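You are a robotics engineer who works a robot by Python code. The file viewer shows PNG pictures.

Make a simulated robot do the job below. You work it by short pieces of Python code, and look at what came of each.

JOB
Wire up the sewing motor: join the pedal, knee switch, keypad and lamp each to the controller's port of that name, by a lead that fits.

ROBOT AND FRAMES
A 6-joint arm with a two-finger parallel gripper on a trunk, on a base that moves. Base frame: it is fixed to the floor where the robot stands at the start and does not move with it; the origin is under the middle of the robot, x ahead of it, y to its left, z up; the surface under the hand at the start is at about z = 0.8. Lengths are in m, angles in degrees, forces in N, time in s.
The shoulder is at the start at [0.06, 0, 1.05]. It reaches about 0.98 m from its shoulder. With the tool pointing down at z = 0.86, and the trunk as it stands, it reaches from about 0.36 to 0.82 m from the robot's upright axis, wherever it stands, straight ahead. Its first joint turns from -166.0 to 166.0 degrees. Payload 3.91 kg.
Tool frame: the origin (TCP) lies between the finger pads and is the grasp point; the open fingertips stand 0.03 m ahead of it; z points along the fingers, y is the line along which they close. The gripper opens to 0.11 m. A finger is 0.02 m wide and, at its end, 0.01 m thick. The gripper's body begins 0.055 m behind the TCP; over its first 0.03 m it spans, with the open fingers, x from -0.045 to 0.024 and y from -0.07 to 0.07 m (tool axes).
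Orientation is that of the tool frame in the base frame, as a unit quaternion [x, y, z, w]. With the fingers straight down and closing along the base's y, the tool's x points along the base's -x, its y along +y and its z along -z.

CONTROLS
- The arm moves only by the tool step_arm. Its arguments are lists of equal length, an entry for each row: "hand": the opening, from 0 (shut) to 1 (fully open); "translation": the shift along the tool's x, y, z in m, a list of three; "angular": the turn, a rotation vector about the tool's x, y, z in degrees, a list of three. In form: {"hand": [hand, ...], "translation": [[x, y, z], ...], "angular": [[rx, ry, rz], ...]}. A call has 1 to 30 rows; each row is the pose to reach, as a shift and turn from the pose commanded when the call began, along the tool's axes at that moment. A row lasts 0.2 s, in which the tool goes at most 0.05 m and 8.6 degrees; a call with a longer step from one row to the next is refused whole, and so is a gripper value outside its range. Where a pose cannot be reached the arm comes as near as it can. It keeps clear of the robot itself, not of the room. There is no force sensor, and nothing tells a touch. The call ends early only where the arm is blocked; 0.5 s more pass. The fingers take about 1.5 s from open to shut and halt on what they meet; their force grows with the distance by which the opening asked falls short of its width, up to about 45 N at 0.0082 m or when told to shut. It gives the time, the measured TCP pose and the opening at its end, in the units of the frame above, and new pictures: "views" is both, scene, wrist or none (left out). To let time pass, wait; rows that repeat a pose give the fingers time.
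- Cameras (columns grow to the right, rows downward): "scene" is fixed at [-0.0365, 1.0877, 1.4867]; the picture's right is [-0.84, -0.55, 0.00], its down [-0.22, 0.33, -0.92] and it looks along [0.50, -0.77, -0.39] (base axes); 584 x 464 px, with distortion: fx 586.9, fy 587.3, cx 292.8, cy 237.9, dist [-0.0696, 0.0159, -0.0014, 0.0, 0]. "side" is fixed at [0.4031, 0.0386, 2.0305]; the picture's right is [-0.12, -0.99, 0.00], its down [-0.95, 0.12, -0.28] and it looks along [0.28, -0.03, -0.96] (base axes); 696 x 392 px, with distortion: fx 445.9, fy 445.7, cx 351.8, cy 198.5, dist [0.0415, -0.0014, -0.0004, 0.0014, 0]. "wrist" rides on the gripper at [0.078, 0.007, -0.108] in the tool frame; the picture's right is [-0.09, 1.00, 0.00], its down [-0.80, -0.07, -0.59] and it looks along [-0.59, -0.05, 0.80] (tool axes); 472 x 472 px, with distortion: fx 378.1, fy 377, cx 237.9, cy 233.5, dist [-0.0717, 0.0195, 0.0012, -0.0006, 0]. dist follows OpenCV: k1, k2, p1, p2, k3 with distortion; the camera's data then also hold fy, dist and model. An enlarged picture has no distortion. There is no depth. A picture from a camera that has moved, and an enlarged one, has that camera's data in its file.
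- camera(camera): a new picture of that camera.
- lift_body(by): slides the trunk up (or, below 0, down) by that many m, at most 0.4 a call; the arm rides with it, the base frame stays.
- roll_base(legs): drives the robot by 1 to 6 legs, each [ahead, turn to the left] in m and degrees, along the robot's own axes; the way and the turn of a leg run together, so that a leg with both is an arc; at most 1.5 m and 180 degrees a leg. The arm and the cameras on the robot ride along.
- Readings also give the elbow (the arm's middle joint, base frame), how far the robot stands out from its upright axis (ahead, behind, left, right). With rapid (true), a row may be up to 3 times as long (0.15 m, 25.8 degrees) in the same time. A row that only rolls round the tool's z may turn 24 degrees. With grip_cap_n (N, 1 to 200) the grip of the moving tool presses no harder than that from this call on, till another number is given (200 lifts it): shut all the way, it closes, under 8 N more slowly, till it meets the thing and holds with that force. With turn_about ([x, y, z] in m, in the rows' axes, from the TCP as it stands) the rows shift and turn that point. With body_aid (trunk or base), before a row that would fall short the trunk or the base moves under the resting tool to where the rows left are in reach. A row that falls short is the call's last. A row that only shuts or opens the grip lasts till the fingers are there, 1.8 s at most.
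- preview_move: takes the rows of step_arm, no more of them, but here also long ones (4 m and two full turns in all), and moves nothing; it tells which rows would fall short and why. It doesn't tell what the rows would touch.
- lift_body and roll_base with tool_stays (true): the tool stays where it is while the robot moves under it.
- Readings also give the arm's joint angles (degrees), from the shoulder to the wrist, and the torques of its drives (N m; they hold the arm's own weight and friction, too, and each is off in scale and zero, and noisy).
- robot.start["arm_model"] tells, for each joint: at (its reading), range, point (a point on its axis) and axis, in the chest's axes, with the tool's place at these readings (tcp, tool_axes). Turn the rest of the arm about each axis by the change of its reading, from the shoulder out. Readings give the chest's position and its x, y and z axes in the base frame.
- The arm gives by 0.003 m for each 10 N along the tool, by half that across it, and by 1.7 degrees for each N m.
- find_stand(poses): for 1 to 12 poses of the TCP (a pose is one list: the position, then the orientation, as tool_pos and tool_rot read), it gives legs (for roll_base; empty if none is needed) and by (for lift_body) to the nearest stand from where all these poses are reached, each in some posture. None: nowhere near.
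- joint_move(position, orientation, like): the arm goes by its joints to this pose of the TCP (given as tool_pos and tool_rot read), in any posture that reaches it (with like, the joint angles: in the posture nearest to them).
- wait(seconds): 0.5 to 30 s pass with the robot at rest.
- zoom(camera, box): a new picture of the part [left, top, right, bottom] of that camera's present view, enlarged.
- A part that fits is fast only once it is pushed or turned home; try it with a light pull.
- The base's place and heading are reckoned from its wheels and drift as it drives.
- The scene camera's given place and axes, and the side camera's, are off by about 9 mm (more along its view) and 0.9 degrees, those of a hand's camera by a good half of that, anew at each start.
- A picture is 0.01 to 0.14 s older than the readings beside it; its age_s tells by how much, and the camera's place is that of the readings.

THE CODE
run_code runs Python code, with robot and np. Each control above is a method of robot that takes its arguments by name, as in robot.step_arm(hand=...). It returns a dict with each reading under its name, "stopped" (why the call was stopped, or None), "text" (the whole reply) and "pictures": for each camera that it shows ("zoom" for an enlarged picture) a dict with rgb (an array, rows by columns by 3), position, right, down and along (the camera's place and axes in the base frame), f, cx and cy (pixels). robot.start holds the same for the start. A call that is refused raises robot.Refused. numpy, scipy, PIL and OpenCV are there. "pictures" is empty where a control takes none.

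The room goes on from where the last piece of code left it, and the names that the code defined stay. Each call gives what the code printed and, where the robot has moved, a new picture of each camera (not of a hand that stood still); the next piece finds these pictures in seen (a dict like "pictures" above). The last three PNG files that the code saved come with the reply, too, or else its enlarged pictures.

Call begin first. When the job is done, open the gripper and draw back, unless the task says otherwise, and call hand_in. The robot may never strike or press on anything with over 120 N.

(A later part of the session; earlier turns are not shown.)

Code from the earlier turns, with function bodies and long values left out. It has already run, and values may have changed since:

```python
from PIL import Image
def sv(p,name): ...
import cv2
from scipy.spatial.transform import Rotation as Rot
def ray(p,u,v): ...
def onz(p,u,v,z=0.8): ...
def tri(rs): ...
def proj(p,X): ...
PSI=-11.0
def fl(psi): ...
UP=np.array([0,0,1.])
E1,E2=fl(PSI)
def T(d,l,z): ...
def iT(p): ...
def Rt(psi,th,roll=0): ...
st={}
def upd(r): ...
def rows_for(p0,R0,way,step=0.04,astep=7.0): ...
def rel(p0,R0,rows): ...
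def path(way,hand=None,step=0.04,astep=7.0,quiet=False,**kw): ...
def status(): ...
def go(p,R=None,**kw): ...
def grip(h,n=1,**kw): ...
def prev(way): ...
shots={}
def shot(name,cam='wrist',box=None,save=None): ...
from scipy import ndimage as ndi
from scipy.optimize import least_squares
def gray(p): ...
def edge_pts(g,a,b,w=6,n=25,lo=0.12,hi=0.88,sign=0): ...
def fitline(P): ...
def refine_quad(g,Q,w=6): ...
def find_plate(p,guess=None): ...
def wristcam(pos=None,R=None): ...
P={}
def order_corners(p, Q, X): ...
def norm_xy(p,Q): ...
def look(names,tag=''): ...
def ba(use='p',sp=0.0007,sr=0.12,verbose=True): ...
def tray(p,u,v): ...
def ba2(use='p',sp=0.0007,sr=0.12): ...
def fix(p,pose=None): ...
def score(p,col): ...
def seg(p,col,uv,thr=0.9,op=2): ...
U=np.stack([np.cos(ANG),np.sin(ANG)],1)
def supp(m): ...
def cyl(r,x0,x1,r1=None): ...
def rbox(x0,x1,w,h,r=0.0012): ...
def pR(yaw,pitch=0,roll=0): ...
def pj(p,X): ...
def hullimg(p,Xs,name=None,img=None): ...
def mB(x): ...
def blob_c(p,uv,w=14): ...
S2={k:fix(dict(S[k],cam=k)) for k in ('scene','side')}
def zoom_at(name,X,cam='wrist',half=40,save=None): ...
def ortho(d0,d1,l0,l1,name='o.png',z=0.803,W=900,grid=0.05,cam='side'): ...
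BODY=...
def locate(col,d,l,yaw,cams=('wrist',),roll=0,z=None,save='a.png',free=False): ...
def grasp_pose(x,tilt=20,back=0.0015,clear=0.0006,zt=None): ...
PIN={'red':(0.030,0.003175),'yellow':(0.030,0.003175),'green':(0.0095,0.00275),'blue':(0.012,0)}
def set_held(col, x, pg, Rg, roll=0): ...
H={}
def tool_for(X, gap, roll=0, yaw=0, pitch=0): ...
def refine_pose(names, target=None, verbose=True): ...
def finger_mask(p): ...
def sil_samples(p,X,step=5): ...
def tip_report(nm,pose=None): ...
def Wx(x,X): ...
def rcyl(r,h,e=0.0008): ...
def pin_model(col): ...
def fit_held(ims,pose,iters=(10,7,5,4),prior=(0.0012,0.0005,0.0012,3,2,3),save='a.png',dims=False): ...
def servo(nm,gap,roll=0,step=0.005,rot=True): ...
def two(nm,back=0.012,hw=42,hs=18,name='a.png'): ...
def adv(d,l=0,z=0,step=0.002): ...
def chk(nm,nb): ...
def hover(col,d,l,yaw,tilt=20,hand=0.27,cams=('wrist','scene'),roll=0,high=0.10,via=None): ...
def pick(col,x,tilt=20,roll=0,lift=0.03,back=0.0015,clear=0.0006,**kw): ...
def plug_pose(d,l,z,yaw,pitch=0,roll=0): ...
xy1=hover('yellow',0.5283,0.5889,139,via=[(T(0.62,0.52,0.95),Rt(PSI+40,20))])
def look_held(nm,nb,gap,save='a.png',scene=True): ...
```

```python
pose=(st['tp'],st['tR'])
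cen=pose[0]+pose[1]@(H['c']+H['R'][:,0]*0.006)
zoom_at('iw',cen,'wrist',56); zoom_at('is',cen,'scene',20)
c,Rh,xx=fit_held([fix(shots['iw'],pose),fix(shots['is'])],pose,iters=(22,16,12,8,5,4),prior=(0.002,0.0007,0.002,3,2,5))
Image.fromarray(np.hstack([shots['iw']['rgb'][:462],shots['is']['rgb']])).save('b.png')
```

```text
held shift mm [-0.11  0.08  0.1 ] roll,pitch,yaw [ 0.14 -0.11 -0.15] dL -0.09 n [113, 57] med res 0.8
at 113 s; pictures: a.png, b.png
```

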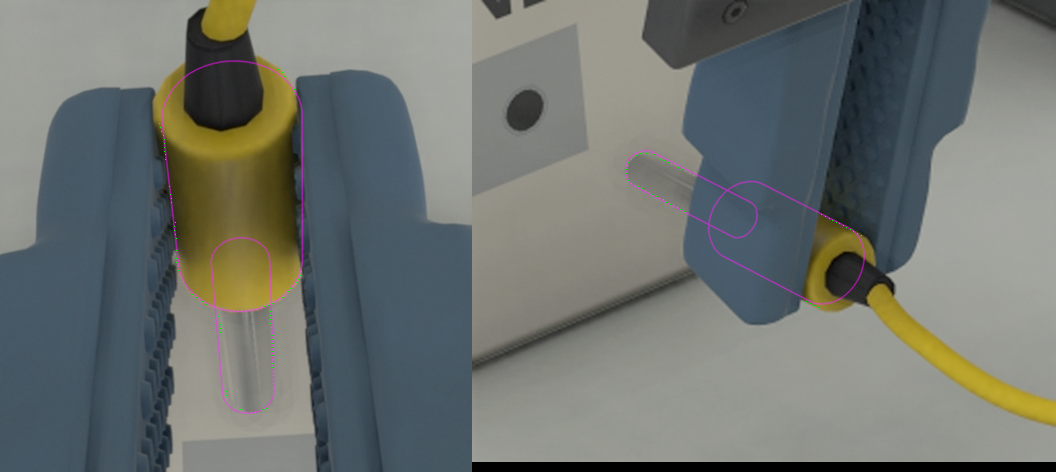

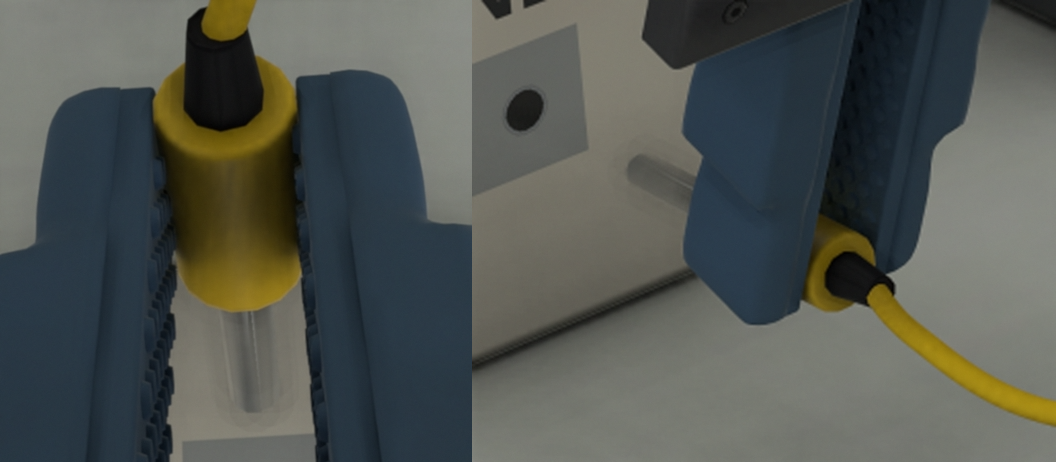

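```python
def fit_held(ims,pose,iters=(10,8,5,4),prior=(0.002,0.0004,0.0015,3,1.5,4),save='a.png',pinw=0.6):
    col=H['col']; tp,tR=pose; c0,R0=H['c'].copy(),H['R'].copy()
    parts=[BODY[col],pin_model(col)]; boot=cyl(0.0036,-0.0125,-0.023,0.0028)
    def W(x,X): return tp+(c0+R0@x[:3]+X@(R0@pR(x[5],x[4],x[3])).T)@tR.T
    x=np.zeros(6); pre=[]
    for p in ims:
        rgb=ndi.gaussian_filter(np.asarray(p['rgb'],float),(0.8,0.8,0)); sc_=score(p,col)
        f0=ndi.binary_opening(finger_mask(p)&(sc_<THR[col]),iterations=2); fm=ndi.binary_dilation(f0,iterations=4)
        hm=np.zeros(fm.shape,np.uint8); cv2.fillConvexPoly(hm,cv2.convexHull(pj(p,W(x,parts[0])).astype(np.int32)),1)
        near=ndi.distance_transform_edt(hm==0)<20
        m=ndi.binary_opening((sc_>THR[col])&near,iterations=2); lab,n=ndi.label(m)
        keep=[i for i in range(1,n+1) if (hm[lab==i]>0).mean()>0.4 and (lab==i).sum()>60]
        m=np.isin(lab,keep)
        pre.append((rgb,fm,f0,supp(m) if m.any() else None,m))
    for w in iters:
        C=[];V=[]
        for ii,p in enumerate(ims):
            rgb,fm,f0,h,m=pre[ii]; Hh,Ww=fm.shape
            uvb=pj(p,W(x,parts[0])); hb0=cv2.convexHull(uvb.astype(np.float32)); hb=cv2.convexHull(pj(p,W(x,boot)).astype(np.float32))
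            ex=uvb[(uvb@U.T).argmax(0)]; q=ex-4*U
            ok=np.array([3<e[0]<Ww-4 and 3<e[1]<Hh-4 and not f0[int(qq[1]),int(qq[0])] and cv2.pointPolygonTest(hb,(float(e[0]),float(e[1])),True)<-1 for e,qq in zip(ex,q)])
            V.append(ok&(h is not None))
            for i,j,t,uv,n in sil_samples(p,W(x,parts[1]),4)[0]:
                if not(w+2<uv[0]<Ww-w-3 and w+2<uv[1]<Hh-w-3) or fm[int(uv[1]),int(uv[0])]: continue
                if cv2.pointPolygonTest(hb0,(float(uv[0]),float(uv[1])),True)>-5: continue
                s_=np.arange(-w,w+.01,0.5); tt=np.array([-n[1],n[0]])
                pr=np.mean([[ndi.map_coordinates(rgb[...,ch],[uv[1]+s_*n[1]+q*tt[1],uv[0]+s_*n[0]+q*tt[0]],order=1) for ch in range(3)] for q in (-1.5,0,1.5)],0)
                g=np.linalg.norm(np.gradient(pr,axis=1),axis=0); k=(g*np.exp(-0.5*(s_/w)**2)).argmax()
                if g[k]<1.2 or k in (0,len(s_)-1): continue
                sl=slice(max(0,k-2),k+3); e=(g[sl]*s_[sl]).sum()/g[sl].sum()
                C.append((ii,i,j,t,uv+e*n,n))
        A=[[np.array([c[q] for c in C if c[0]==ii]) for q in range(1,6)] for ii in range(len(ims))]
        def data(x):
            o=[];ob=[]
            for ii,p in enumerate(ims):
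                i,j,t,q,n=A[ii]
                if len(i): uv=pj(p,W(x,parts[1])); o.append(((uv[i]*(1-t[:,None])+uv[j]*t[:,None]-q)*n).sum(1))
                if V[ii].any(): ob.append(((pj(p,W(x,parts[0]))@U.T).max(0)-pre[ii][3])[V[ii]])
            return np.concatenate(o+[[0]]),np.concatenate(ob+[[0]])
        def rs(x):
            d,b=data(x); d=d/2; b=b/2
            d=np.sign(d)*np.sqrt(np.log1p(d*d))*pinw
            b=np.where(b>0,np.sqrt(np.log1p(b*b)),-np.sqrt(2*(np.sqrt(1+b*b)-1)))*0.9
            return np.r_[d,b,x[:3]/prior[:3],x[3]/prior[3],x[4]/prior[5],x[5]/prior[4]]
        x=least_squares(rs,x,x_scale=[1e-3]*3+[1]*3).x
    d,b=data(x)
    print('held shift mm',(1000*x[:3]).round(2),'roll,pitch,yaw',x[3:6].round(2),'n',len(d),len(b),'med res pin',np.median(np.abs(d)).round(2),'body',np.median(np.abs(b)).round(2),np.median(b).round(2))
    out=[]
    for ii,p in enumerate(ims):
        a=hullimg(p,[W(x,X) for X in parts]); a=(0.5*a+0.5*np.asarray(p['rgb'])).astype(np.uint8)
        a=(255*(a/255.)**0.7).astype(np.uint8)
        for c in C:
            if c[0]==ii: a[int(round(c[4][1])),int(round(c[4][0]))]=(0,255,0)
        out.append(a)
    Hm=max(i.shape[0] for i in out)
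    Image.fromarray(np.hstack([np.pad(i,((0,Hm-i.shape[0]),(0,0),(0,0))) for i in out])).save(save)
    return c0+R0@x[:3],R0@pR(x[5],x[4],x[3]),x
THR={'yellow':0.9,'red':0.9,'green':0.9,'blue':1.25}
H['c'][1]=0
c,Rh,xx=fit_held([fix(shots['iw'],pose),fix(shots['is'])],pose)
H['c'],H['R']=c,Rh; print(c); tip_report('K');
```

```text
held shift mm [-1.62  0.16  0.4 ] roll,pitch,yaw [-0.26  4.63  1.71] n 62 76 med res pin 1.32 body 1.36 -0.25
[-0.0012  0.0002  0.0272]
tip - port mm (d,l,z) [-30.62  -0.35   3.18] yaw,pitch,roll [0.58 3.48 0.1 ]
at 113 s; pictures: a.png
```

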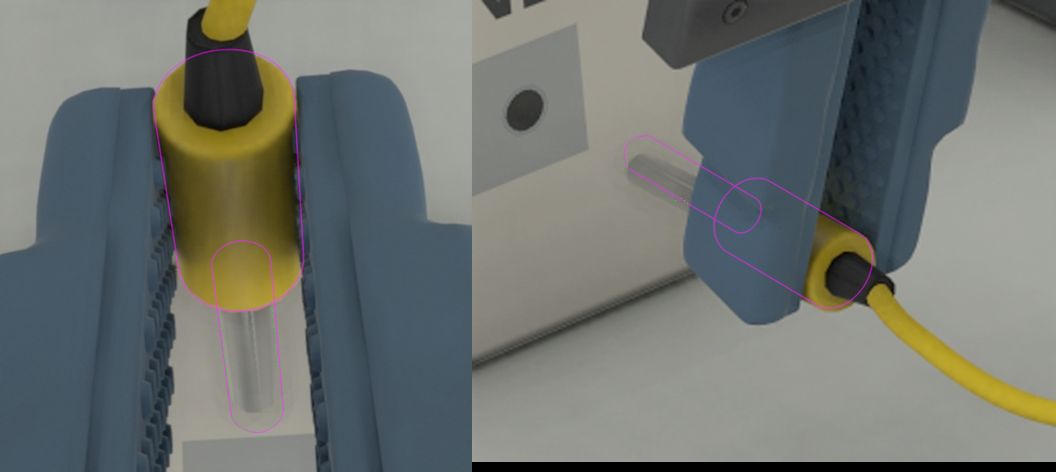

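```python
ps_=[fix(shots['loc_wrist']),fix(shots['loc_scene'])]
X=T(*xy1[:3]); ms=[seg(p,'yellow',pj(p,X)[0],op=3) for p in ps_]; hs=[supp(m) for m in ms]
boot=cyl(0.0036,-0.0125,-0.023,0.0028)
def mm(x): return T(*x[:3])+rcyl(x[5],x[4],abs(x[6]))@pR(PSI+x[3],x[7]).T
x0=np.array([*xy1[:4],0.0127,0.0067,0.0008,0])
V=[]
for p in ps_:
    uvb=pj(p,mm(x0)); ex=uvb[(uvb@U.T).argmax(0)]
    hb=cv2.convexHull(pj(p,Wx(xy1,boot)).astype(np.float32)); hp_=cv2.convexHull(pj(p,Wx(xy1,pin_model('yellow'))).astype(np.float32))
    V.append(np.array([cv2.pointPolygonTest(hb,(float(e[0]),float(e[1])),True)<-1 and (p['cam']=='wrist' or cv2.pointPolygonTest(hp_,(float(e[0]),float(e[1])),True)<-1) for e in ex]))
s=least_squares(lambda x:np.concatenate([((pj(p,mm(x))@U.T).max(0)-h)[v] for p,h,v in zip(ps_,hs,V)]+[[x[7]/0.1]]),x0,x_scale=[1e-3]*3+[1]+[1e-3]*3+[1],loss='soft_l1'); print(s.x*[1,1,1,1,1000,1000,1000,1],np.abs(s.fun).mean())
ims=[hullimg(p,[mm(s.x),T(*s.x[:3])+pin_model('yellow')@pR(PSI+s.x[3]).T]) for p in ps_]
Image.fromarray(np.hstack([ims[0][:462],ims[1]])).save('a.png')
```

```text
[  0.5275   0.5883   0.8069 139.5681  12.9339   6.7645   0.377   -0.0157] 0.6971617123126028
at 113 s; pictures: a.png
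```

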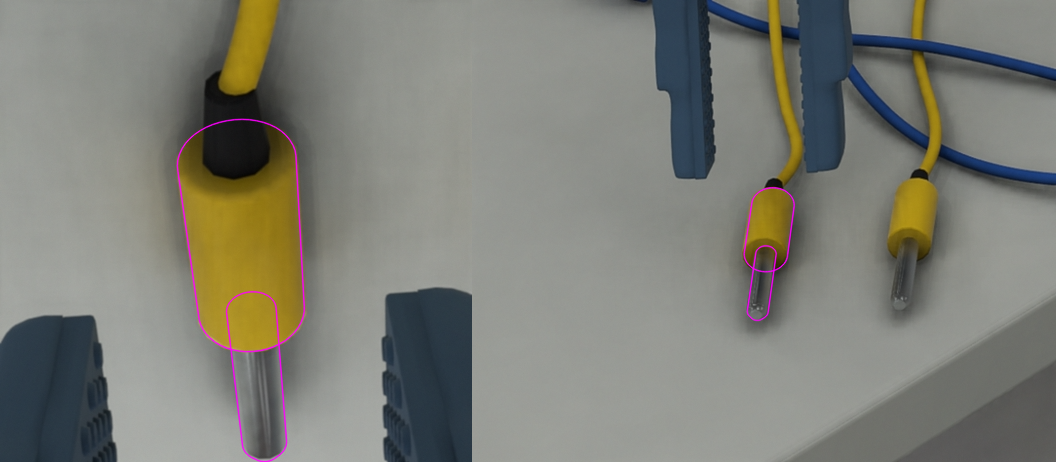

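```python
BODY['red']=BODY['yellow']=rcyl(0.00676,0.01293,0.0004); PIN['red']=PIN['yellow']=(0.0299,0.003175)
H['R']=Rt(0,20).T@pR(0); H['c']=np.array([-0.0018,0,0.0278])
c,Rh,xx=fit_held([fix(shots['iw'],pose),fix(shots['is'])],pose,pinw=1.0,prior=(0.0015,0.0004,0.001,3,1,1.5))
H['c'],H['R']=c,Rh; print(c); tip_report('K');
```

```text
held shift mm [ 0.07  0.15 -0.19] roll,pitch,yaw [-6.04 -0.31  0.29] n 92 76 med res pin 0.7 body 1.02 -0.42
[-0.0018  0.0002  0.028 ]
tip - port mm (d,l,z) [-30.16  -0.58  -0.1 ] yaw,pitch,roll [ 0.32 -0.15 -5.98]
at 113 s; pictures: a.png
```

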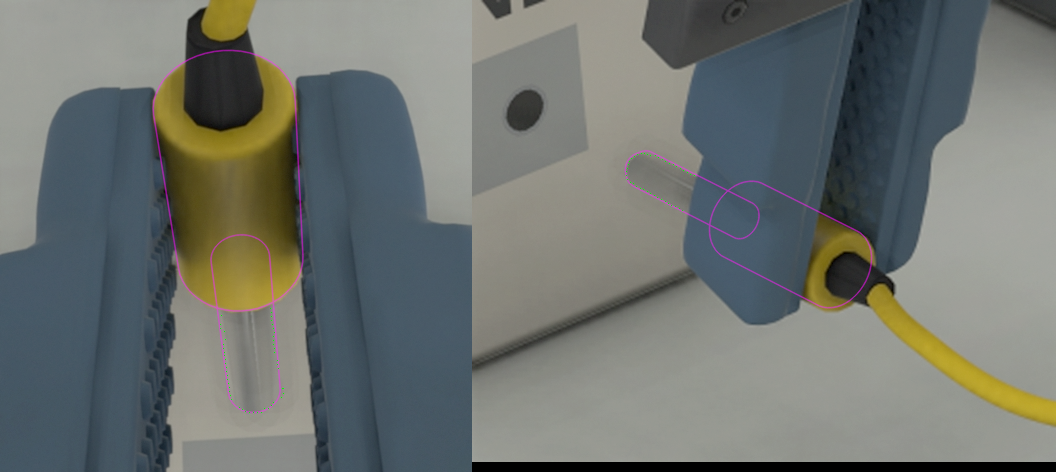

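```python
def unroll():
    f=H['R'][:,0]; y=np.array([0,1.,0]); y=y-f*(f@y); y/=np.linalg.norm(y); H['R']=np.stack([f,y,np.cross(f,y)],1)
unroll()
servo('K',0.012); refine_pose(['K'],'K'); tip_report('K')
servo('K',0.003,rot=False); two('K'); print(st['r']['joint torques'])
```

```text
t 114.0 tcp(T) [0.7785 0.3498 0.8705] err mm [ 0.1626 -0.4205 -0.198 ] rot err [ 0.15 -0.01  0.38] open 0.0125 q [-23.1, 37.2, 0.0, 82.9, -12.0, 41.9, 31.6]
pose from ['K'] true-cmd mm [ 0.54 -0.59  0.88] rot [ 0.14 -0.02  0.37] res 0.03
tip - port mm (d,l,z) [-12.29   0.77   0.47] yaw,pitch,roll [ 0.33 -0.15  0.07]
t 114.9 tcp(T) [0.7884 0.3481 0.8708] err mm [ 0.7701 -1.2958  0.5752] rot err [ 0.15 -0.01  0.38] open 0.0125 q [-22.8, 38.3, 0.0, 81.1, -11.7, 42.5, 30.9]
[0.28, -24.05, 0.42, -7.79, -0.16, -0.24, -0.07]
at 115 s; pictures: scene, wrist, side, a.png
```

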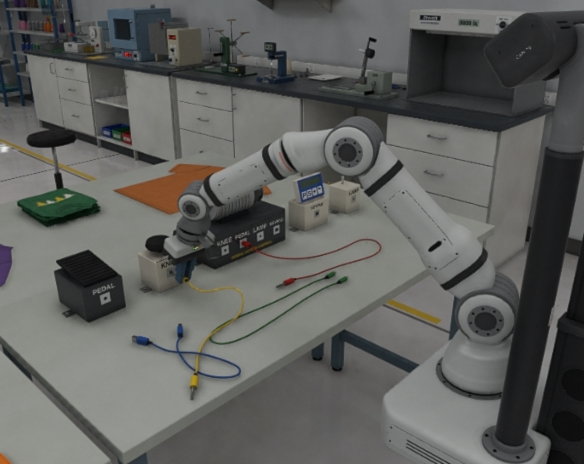

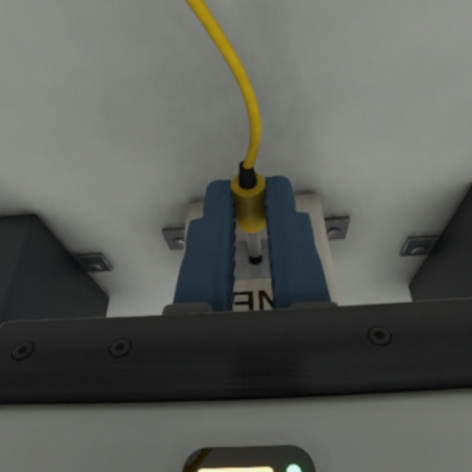

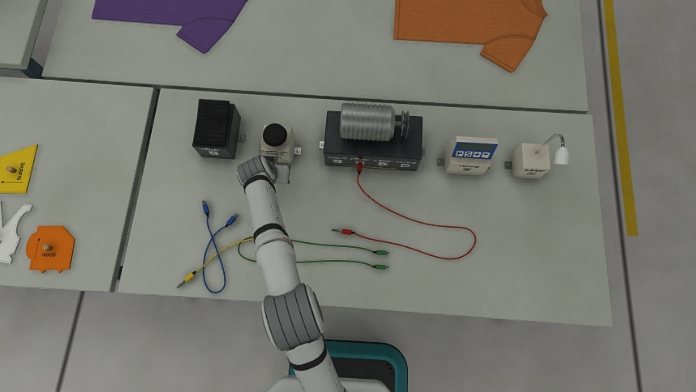

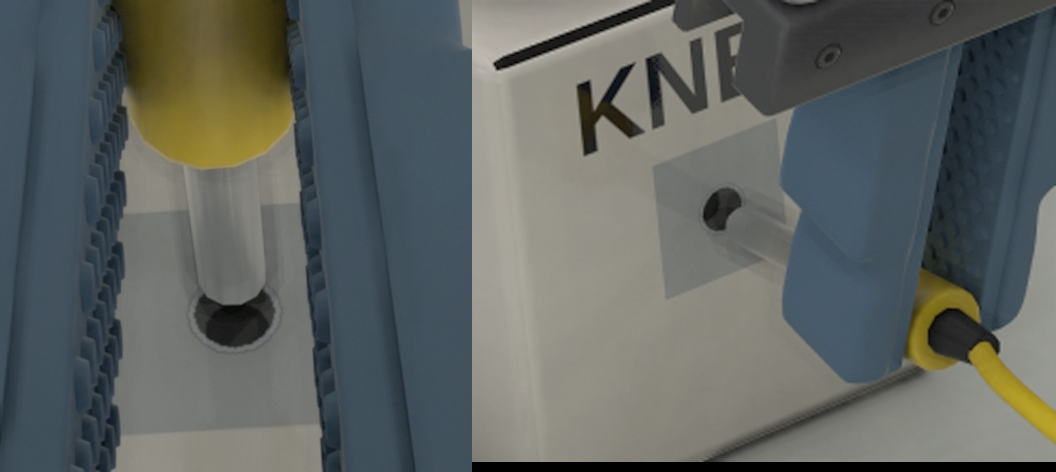

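```python
AM=robot.start['arm_model']
def fk_axes(q):
    R=np.eye(3);t=np.zeros(3);ax=[];pt=[]
    for i in range(7):
        a=np.array(AM['axis'][i]);p=np.array(AM['point'][i])
        ax.append(R@a);pt.append(R@p+t)
        if np.linalg.norm(a)>0:
            Ri=Rot.from_rotvec(a/np.linalg.norm(a)*np.radians(q[i]-AM['at'][i])).as_matrix()
            t=t+R@(p-Ri@p);R=R@Ri
    return np.array(ax),np.array(pt),R@np.array(AM['tcp'])+t,R@np.array(AM['tool_axes'][2])
def jac():
    r=st['r']; ax,pt,tcp,z=fk_axes(r['joint angles']); C=np.array(r['chest axes']).T
    c=tcp+0.028*z
    return np.array([C@np.cross(ax[i],c-pt[i]) for i in range(7)])
def tare(): st['tau0']=np.array(st['r']['joint torques'])
def force():
    d=np.array(st['r']['joint torques'])-st['tau0']; J=jac(); w=1/np.array([0.8,1.5,1e3,0.7,0.12,0.12,1e3])
    return iT(np.linalg.lstsq(J*w[:,None],d*w,rcond=None)[0])
def adv(d,l=0,z=0,step=0.002):
    go(st['cp']+T(d,l,z),step=step,quiet=True)
    tip=st['p']+st['R']@(H['c']+H['R'][:,0]*(0.0125+PIN[H['col']][0]))
    print('adv %.1f -> tip depth %.1f'%(1000*d,1000*(iT(tip)[0]-0.8449)),'lag',(1000*iT(st['p']-st['cp'])).round(1),'F',force().round(1),'open',st['r']['opening'])
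tare(); adv(0.010,0.0002); two('K');
```

```text
adv 10.0 -> tip depth 6.4 lag [-0.  -0.   0.7] F [ 0.5  1.5 -1.5] open 0.0125
at 117 s; pictures: scene, wrist, side, a.png
```

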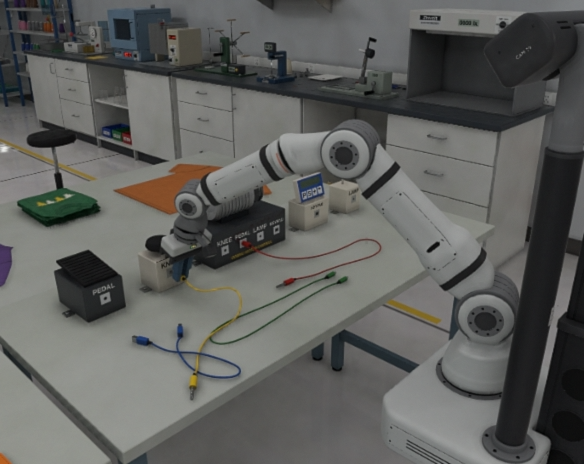

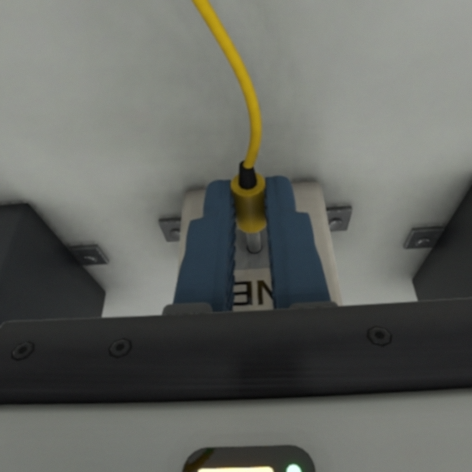

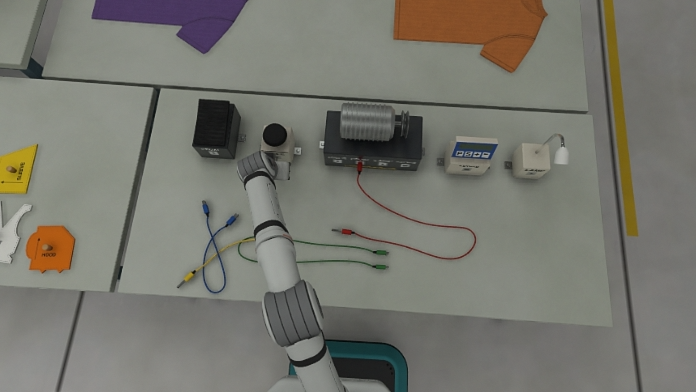

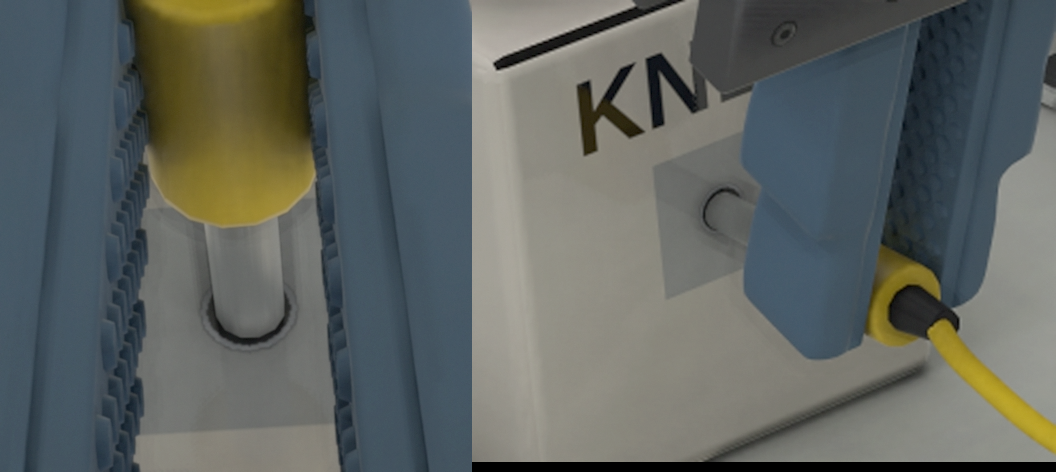

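```python
def push_home(first,nmax=7,Fmax=16.5):
    for d in first:
        adv(d,step=0.003)
        if force()[0]>Fmax: print('early resistance'); return
    for i in range(nmax):
        adv(0.0015)
        if force()[0]>Fmax: break
push_home([0.010,0.008,0.005,0.002])
two('K',hw=55); zoom_at('t',T(0.845,0.35,0.90),'scene',40,save='b.png');
```

```text
adv 10.0 -> tip depth 16.0 lag [-0.3  0.3  1.2] F [ 4.1  1.8 -1.4] open 0.0125
adv 8.0 -> tip depth 19.9 lag [-4.2  0.6  0.5] F [13.4  3.1 -1.5] open 0.0125
adv 5.0 -> tip depth 27.3 lag [-1.9 -0.6  1. ] F [10.4  1.6 -1.2] open 0.0125
adv 2.0 -> tip depth 28.8 lag [-2.4  0.5  2. ] F [10.6  2.6 -1.7] open 0.0125
adv 1.5 -> tip depth 30.9 lag [-1.9  0.3  1.1] F [ 9.9  1.8 -1.9] open 0.0125
adv 1.5 -> tip depth 31.1 lag [-3.1  0.2  1.2] F [12.6  1.2 -1.9] open 0.0125
adv 1.5 -> tip depth 31.0 lag [-4.6  0.4  1.2] F [15.8  1.8 -1.1] open 0.0125
adv 1.5 -> tip depth 31.0 lag [-6.1  0.4  1.3] F [20.7  2.  -2.1] open 0.0125
at 121 s; pictures: scene, wrist, side, a.png, b.png
```

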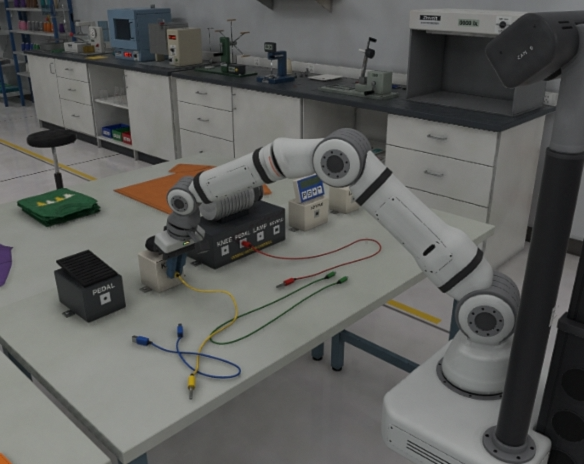

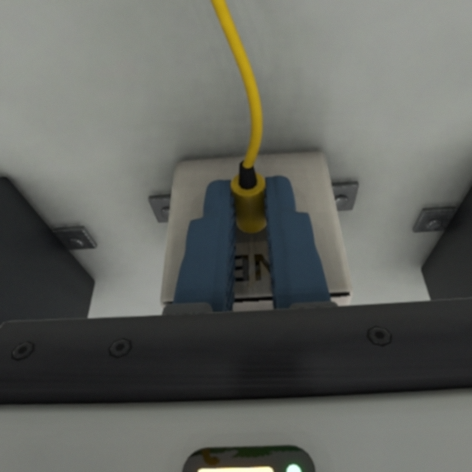

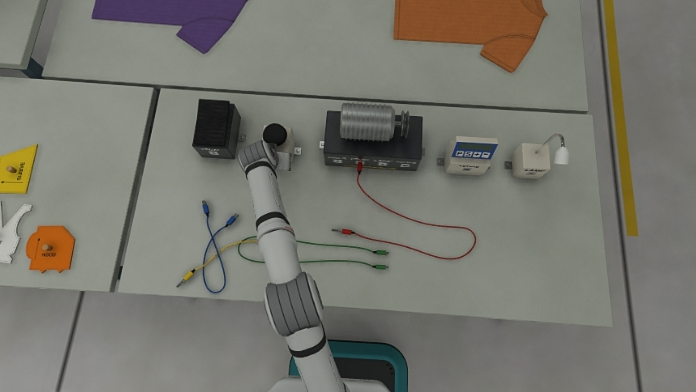

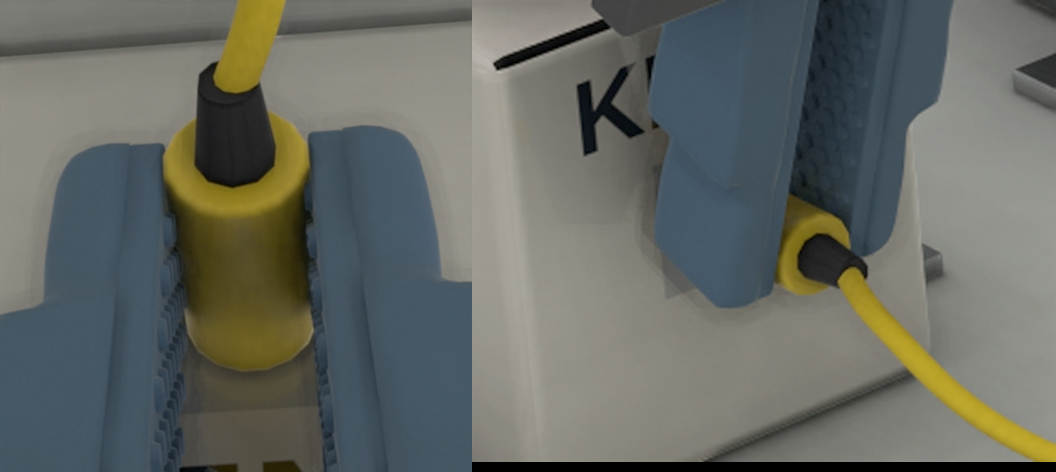

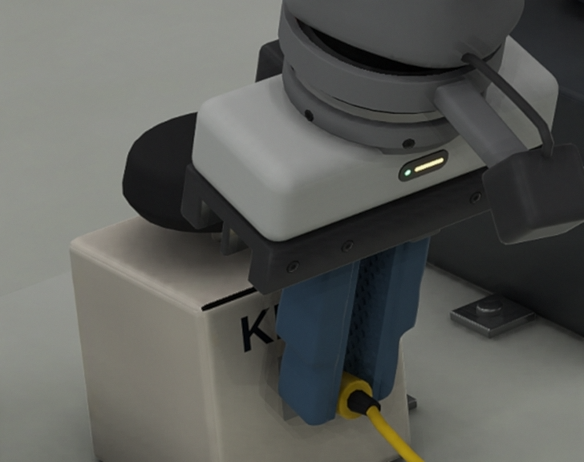

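```python
def finish(hand=0.25,up=0.045):
    F=force()[0]; k=0.00031
    adv(-(F+2.5)*k,step=0.003)      # light pull
    adv(16.5*k,step=0.003)          # seat again
    adv(-(force()[0]-2.5)*k,step=0.003)
    grip(hand)
    go(st['cp']-up*st['cR'][:,2]-0.012*E1,step=0.015,quiet=True)
finish()
two('K',hw=55,hs=25)
go(T(0.68,0.15,1.0),Rt(PSI,20))
ortho(0.42,0.88,0.20,0.72,'b.png',W=800)
```

```text
adv -7.2 -> tip depth 31.0 lag [0.8 0.3 0.8] F [1.7 0.4 0.2] open 0.0125
adv 5.1 -> tip depth 31.0 lag [-4.1  0.4  1.1] F [13.5  2.9 -0.9] open 0.0125
adv -3.4 -> tip depth 31.1 lag [-0.7  0.4  1.1] F [ 6.9  2.  -0.9] open 0.0125
t 124.1 tcp(T) [0.8243 0.3501 0.8709] err mm [1.2145 0.5061 0.6752] rot err [ 0.3  -0.03  0.17] open 0.0275 q [-21.6, 43.2, 0.0, 72.0, -10.2, 46.5, 28.4]
t 127.1 tcp(T) [0.6805 0.1499 0.9998] err mm [ 0.5005 -0.1003 -0.2   ] rot err [ 0.21 -0.04 -0.15] open 0.0275 q [-5.1, 10.2, 0.0, 103.6, -2.7, 46.3, 7.6]
at 127 s; pictures: scene, wrist, side, a.png, b.png
```

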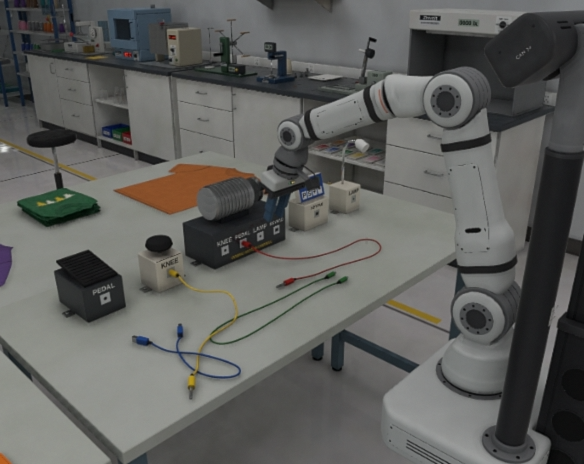

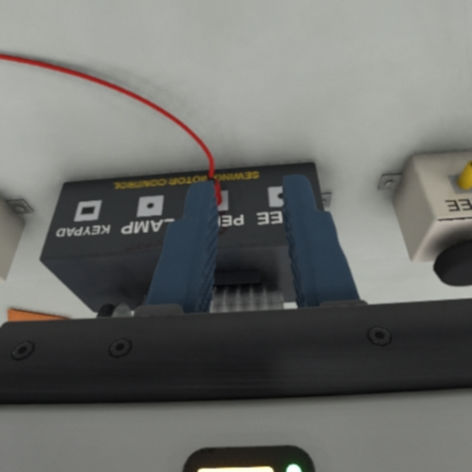

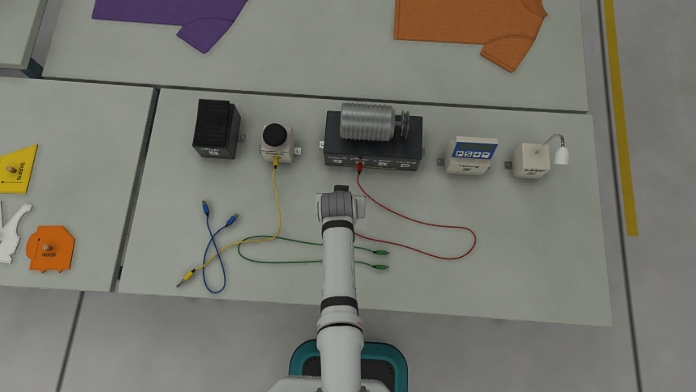

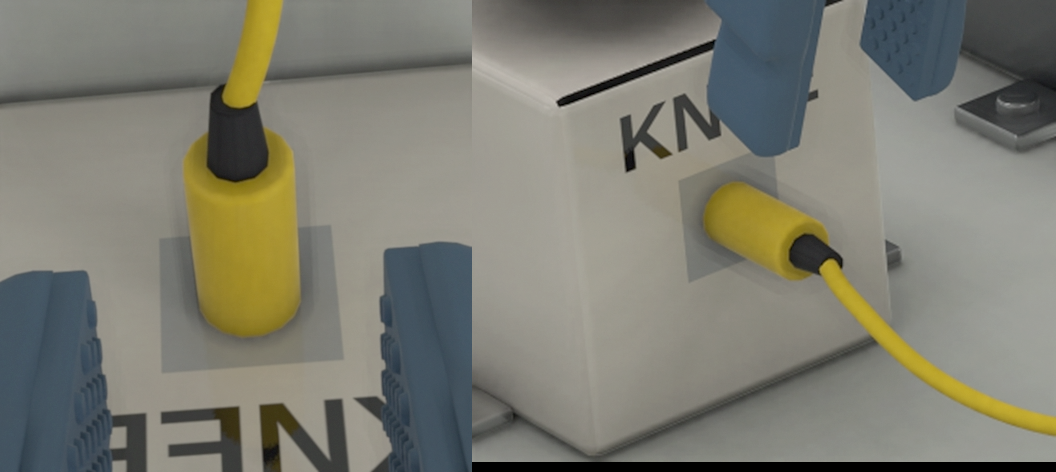

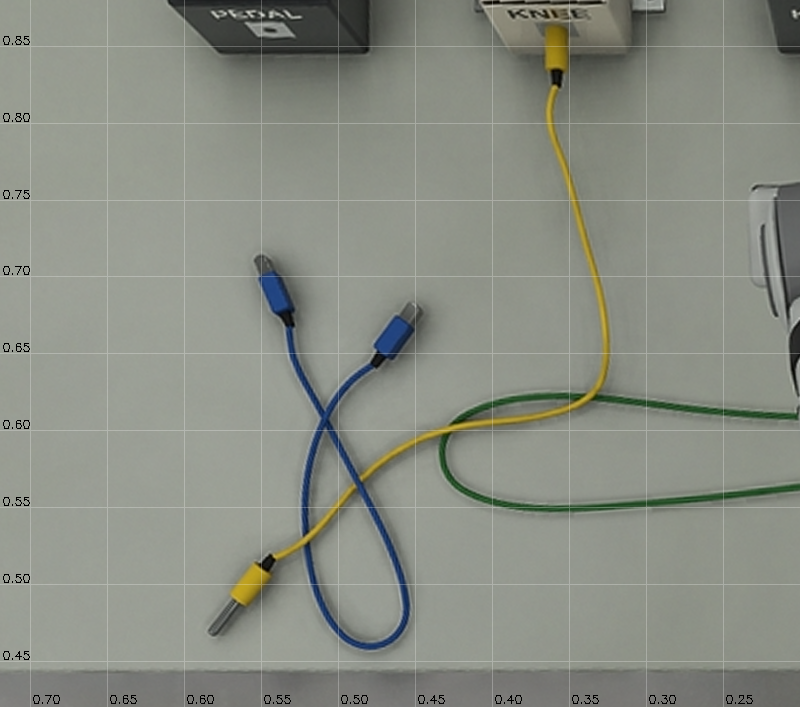

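```python
xa=hover('blue',0.659,0.463,-35,via=[(T(0.66,0.40,0.97),Rt(PSI-20,20))],cams=('wrist',))
pick('blue',xa,clear=0.002,lift=0.03)
path([plug_pose(0.667,0.50,0.84,-15),plug_pose(0.672,0.545,0.84,5),plug_pose(0.655,0.595,0.835,32)],step=0.015,astep=5)
go(*plug_pose(0.655,0.595,0.8085,32),step=0.006)
grip(0.2)
go(st['cp']+0.05*UP,step=0.02)
xb=hover('blue',0.6871,0.539,22.8,cams=('wrist',),high=0.05)
```

```text
t 130.5 tcp(T) [0.6498 0.4705 0.8571] err mm [ 0.3913  0.7788 -0.3084] rot err [-0.23  0.07 -0.08] open 0.0295 q [-42.0, 36.9, 0.0, 85.7, -24.0, 55.6, 91.2]
blue at [  0.6605   0.4631   0.8077 -36.1497  -2.2337   0.9996   1.0004   0.475 ] res px 0.3689827986825507
t 132.0 tcp(T) [0.6523 0.47   0.836 ] err mm [ 1.2737 -0.0071  2.1916] rot err [-0.17  0.1   0.08] open 0.0295 q [-41.9, 38.8, 0.0, 86.3, -24.7, 53.7, 93.2]
t 132.8 tcp(T) [0.6523 0.47   0.836 ] err mm [ 1.2737 -0.0071  2.1916] rot err [-0.08  0.06  0.2 ] open 0.0108 q [-41.9, 38.8, 0.0, 86.2, -24.7, 53.7, 93.2]
t 133.8 tcp(T) [0.6513 0.4704 0.8661] err mm [0.2758 0.4101 2.2916] rot err [-0.08  0.06  0.2 ] open 0.0108 q [-41.9, 36.7, 0.0, 84.7, -23.7, 56.9, 91.4]
t 137.2 tcp(T) [0.6441 0.5888 0.8616] err mm [-0.944   0.0471  0.5916] rot err [-0.04 -0.04 -0.17] open 0.0108 q [-45.2, 39.8, 0.0, 79.6, -7.5, 41.3, 19.0]
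t 138.6 tcp(T) [0.6459 0.588  0.8343] err mm [ 0.8365 -0.7274 -0.2084] rot err [-0.09 -0.17  0.27] open 0.0108 q [-45.1, 41.6, 0.0, 81.0, -7.7, 38.2, 18.9]
t 139.6 tcp(T) [0.6445 0.588  0.8354] err mm [-0.576  -0.7982  0.8916] rot err [-0.1  -0.05  0.16] open 0.0215 q [-45.1, 41.5, 0.0, 80.9, -7.7, 38.3, 18.9]
t 140.7 tcp(T) [0.6445 0.5885 0.8853] err mm [-0.5732 -0.2883  0.7916] rot err [-0.1  -0.05  0.16] open 0.0215 q [-45.1, 38.4, 0.0, 78.3, -6.8, 44.0, 17.8]
t 142.1 tcp(T) [0.6775 0.5354 0.858 ] err mm [1.2284 0.9649 0.5916] rot err [-0.03  0.07  0.21] open 0.0296 q [-40.5, 38.6, 0.0, 82.6, -9.6, 40.2, 24.7]
blue at [ 0.6898  0.5392  0.8079 23.4408 -1.2993  0.9997  1.0029  0.2233] res px 0.3889784083973638
at 142 s; pictures: scene, wrist, side, a.png
```

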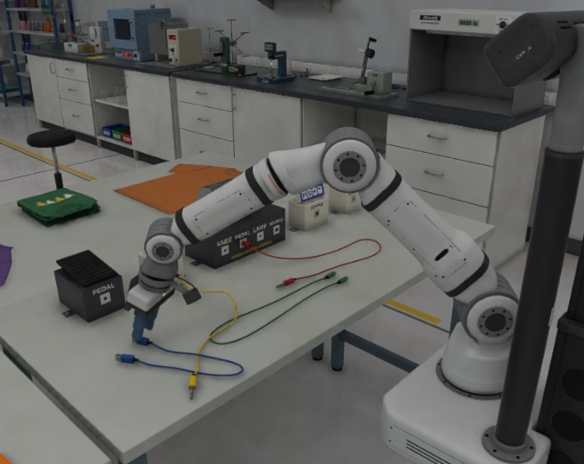

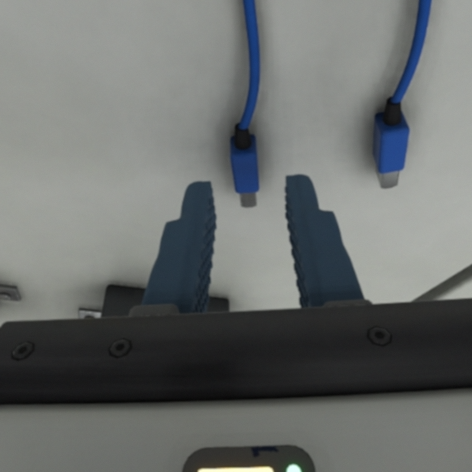

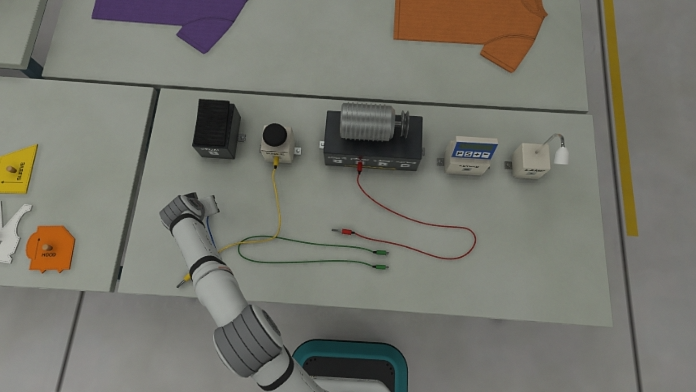

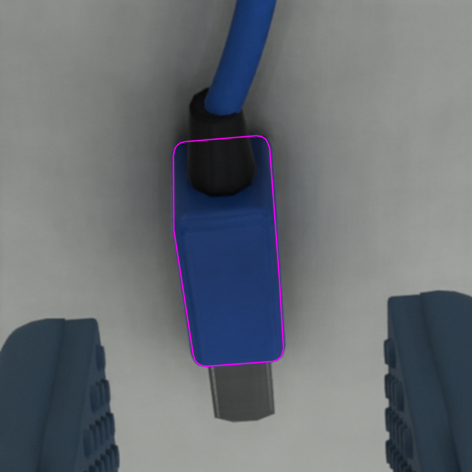

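```python
xb[0]-=0.001
pick('blue',xb,tilt=10,clear=0.0062,lift=0.05,back=0.0)
print(H['c'])
path([plug_pose(0.675,0.46,0.88,-5),plug_pose(0.63,0.36,0.885,-35),plug_pose(0.56,0.295,0.875,-62),plug_pose(0.505,0.27,0.845,-82)],step=0.02,astep=6)
for rr in (48,-48): prev([plug_pose(0.505,0.27,0.815,-82,0,rr)])
ortho(0.42,0.88,0.15,0.72,'a.png',W=800,cam='scene')
```

```text
t 143.9 tcp(T) [0.684  0.5368 0.8368] err mm [ 0.0405 -0.3562 -0.9286] rot err [-0.05 -0.17  0.23] open 0.0296 q [-39.3, 44.8, 0.0, 72.9, -3.8, 52.6, 18.4]
t 144.6 tcp(T) [0.6842 0.5368 0.8373] err mm [ 0.2368 -0.3181 -0.4286] rot err [-0.03 -0.39  0.23] open 0.0108 q [-39.3, 44.8, 0.0, 72.8, -3.8, 52.7, 18.4]
t 146.1 tcp(T) [0.684  0.5363 0.8883] err mm [ 0.0377 -0.8661  0.5714] rot err [-0.05 -0.17  0.23] open 0.0108 q [-39.3, 42.1, 0.0, 69.6, -3.5, 58.6, 17.9]
[0.0001 0.     0.0304]
t 150.6 tcp(T) [0.5035 0.2754 0.8755] err mm [-0.7792  0.2732  0.5714] rot err [-0.23  0.05 -0.26] open 0.0108 q [-30.2, 11.1, 0.0, 122.7, -12.1, 50.8, 121.0]
would fall short: row 1 (row 1: joint 6 at its end (1 is at the shoulder); short by 0.021 m and 21.0 degrees; the last pose is in reach with the trunk moved by -0.1 m; with body_aid the robot looks for a place from which the rows are in reach)
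every row is in reach
at 151 s; pictures: scene, wrist, side, a.png
```

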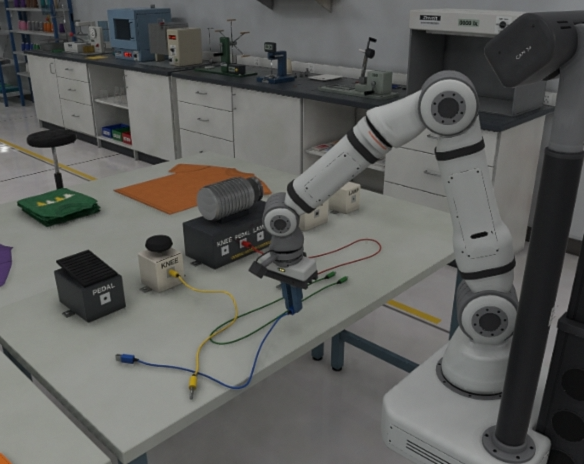

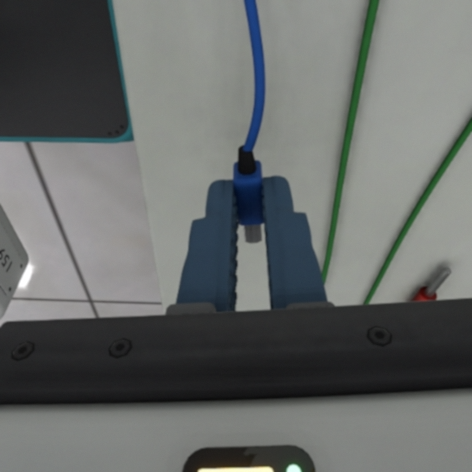

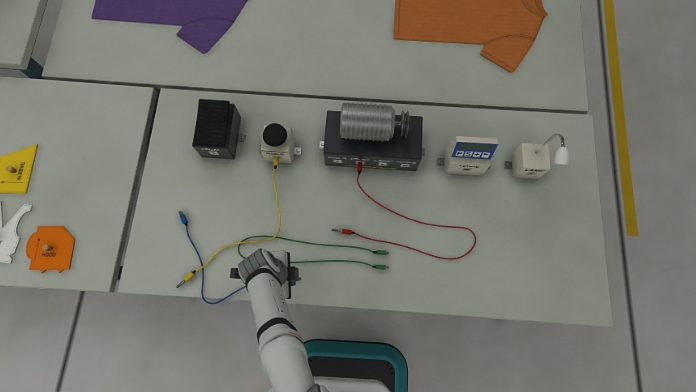

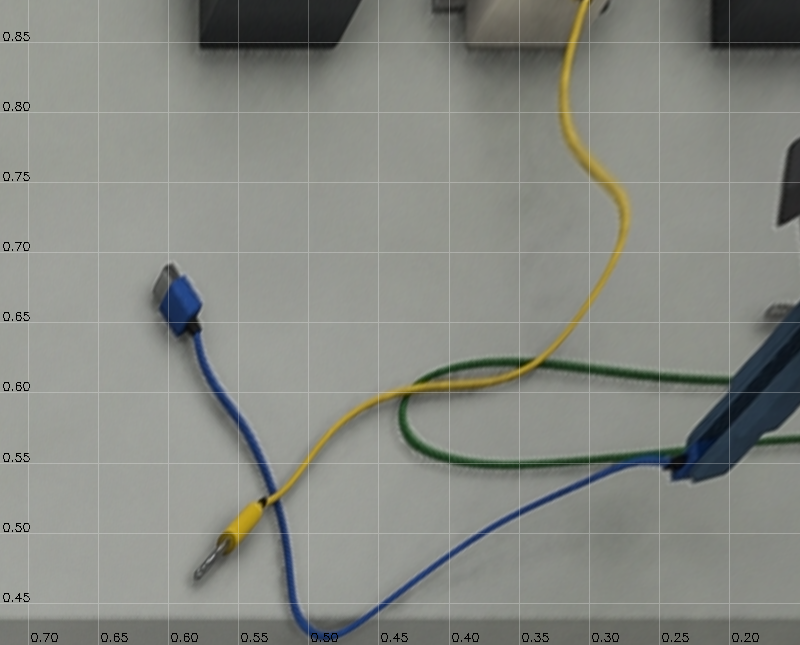

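```python
go(*plug_pose(0.512,0.25,0.84,-82),step=0.01)
go(*plug_pose(0.512,0.25,0.835,-82,0,-48),step=0.02,astep=5)
tp,tR=st['p'],st['R']
pts=np.array([[x_,y_,z_] for x_ in (-0.045,0.024) for y_ in (-0.07,0.07) for z_ in (-0.055,-0.085)]+[[x_,y_,-0.04] for x_ in (-0.02,0.02) for y_ in (-0.056,0.056)]+[[x_,y_,0.03] for x_ in (-0.01,0.01) for y_ in (-0.0155,0.0155)])
Wz=(tp+pts@tR.T)[:,2]; print('body low',Wz[:8].min(),'rail low',Wz[8:12].min(),'finger low',Wz[12:].min())
zoom_at('t',T(0.512,0.25,0.84),'scene',60,save='a.png');
```

```text
t 151.6 tcp(T) [0.5112 0.2557 0.8713] err mm [-0.0802  0.5805  1.3714] rot err [-0.23  0.07  0.07] open 0.0108 q [-27.2, 11.1, 0.0, 123.6, -12.6, 49.5, 118.5]
t 154.0 tcp(T) [0.5321 0.2583 0.855 ] err mm [-1.2047  0.0196 -0.0262] rot err [ 0.01  0.3  -0.07] open 0.0108 q [-21.2, 37.4, 0.0, 95.7, 0.6, 95.8, 99.3]
body low 0.8359945284489634 rail low 0.8370826756565011 finger low 0.8226179110242547
at 154 s; pictures: scene, wrist, side, a.png
```

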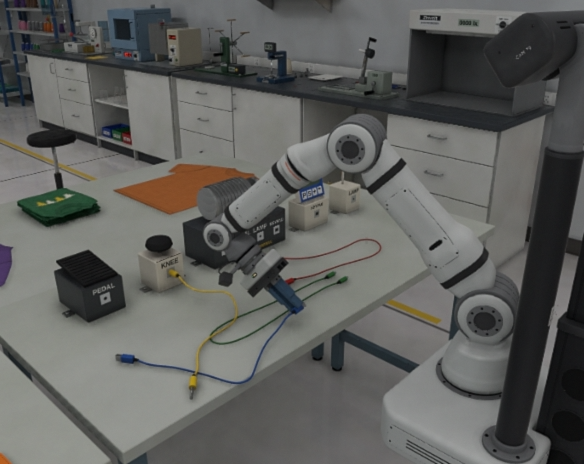

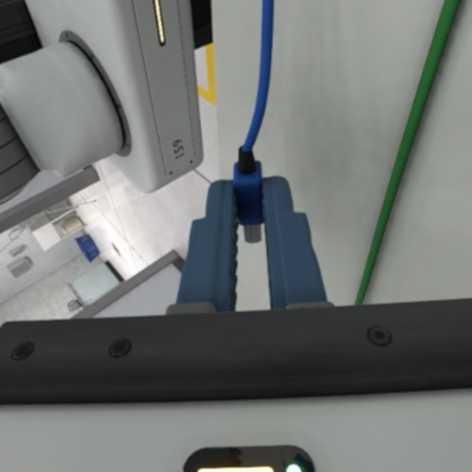

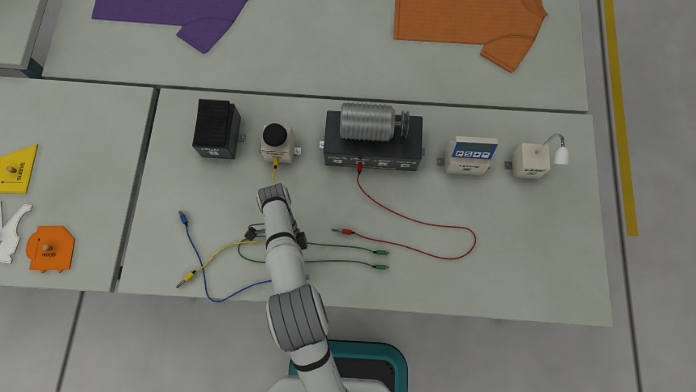

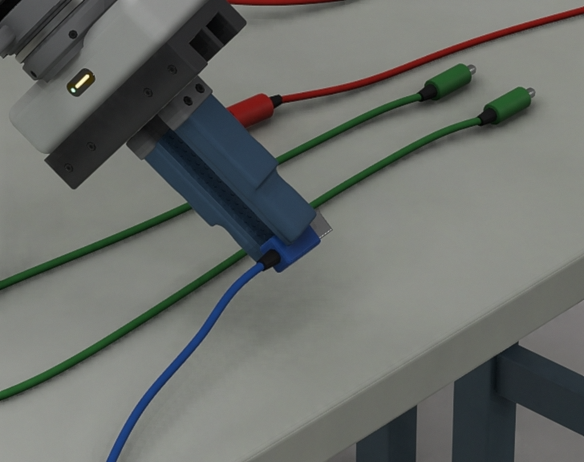

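```python
go(st['cp']-0.0220*UP,step=0.005)
zoom_at('t',T(0.512,0.25,0.81),'scene',25,save='a.png')
grip(0.135,n=2)
zoom_at('t',T(0.512,0.25,0.81),'scene',25,save='b.png')
go(st['cp']-0.012*st['cR'][:,2],step=0.003)
go(st['cp']-0.03*st['cR'][:,2]+0.02*UP,step=0.015)
zoom_at('t',T(0.512,0.25,0.81),'scene',25,save='c.png');
```

```text
t 155.5 tcp(T) [0.5336 0.2584 0.8322] err mm [ 0.3059  0.1095 -0.8262] rot err [-0.02  0.05  0.06] open 0.0108 q [-21.1, 39.3, 0.0, 96.3, 0.5, 93.3, 99.2]
t 156.3 tcp(T) [0.533  0.2576 0.8342] err mm [-0.2668 -0.613   1.1738] rot err [ 0.2   0.27 -0.06] open 0.0143 q [-21.1, 39.3, 0.0, 96.2, 0.6, 93.5, 99.2]
t 157.6 tcp(T) [0.5404 0.2619 0.8411] err mm [-1.3548  0.3762  0.1663] rot err [-0.01  0.11 -0.13] open 0.0147 q [-21.2, 39.5, 0.0, 94.3, 0.5, 95.1, 99.3]
t 158.8 tcp(T) [0.5627 0.2684 0.8802] err mm [ 0.0013 -1.35   -0.5027] rot err [-0.01  0.11 -0.13] open 0.0147 q [-21.1, 39.1, 0.0, 87.8, 0.5, 102.0, 99.3]
at 159 s; pictures: scene, wrist, side, a.png, b.png, c.png
```

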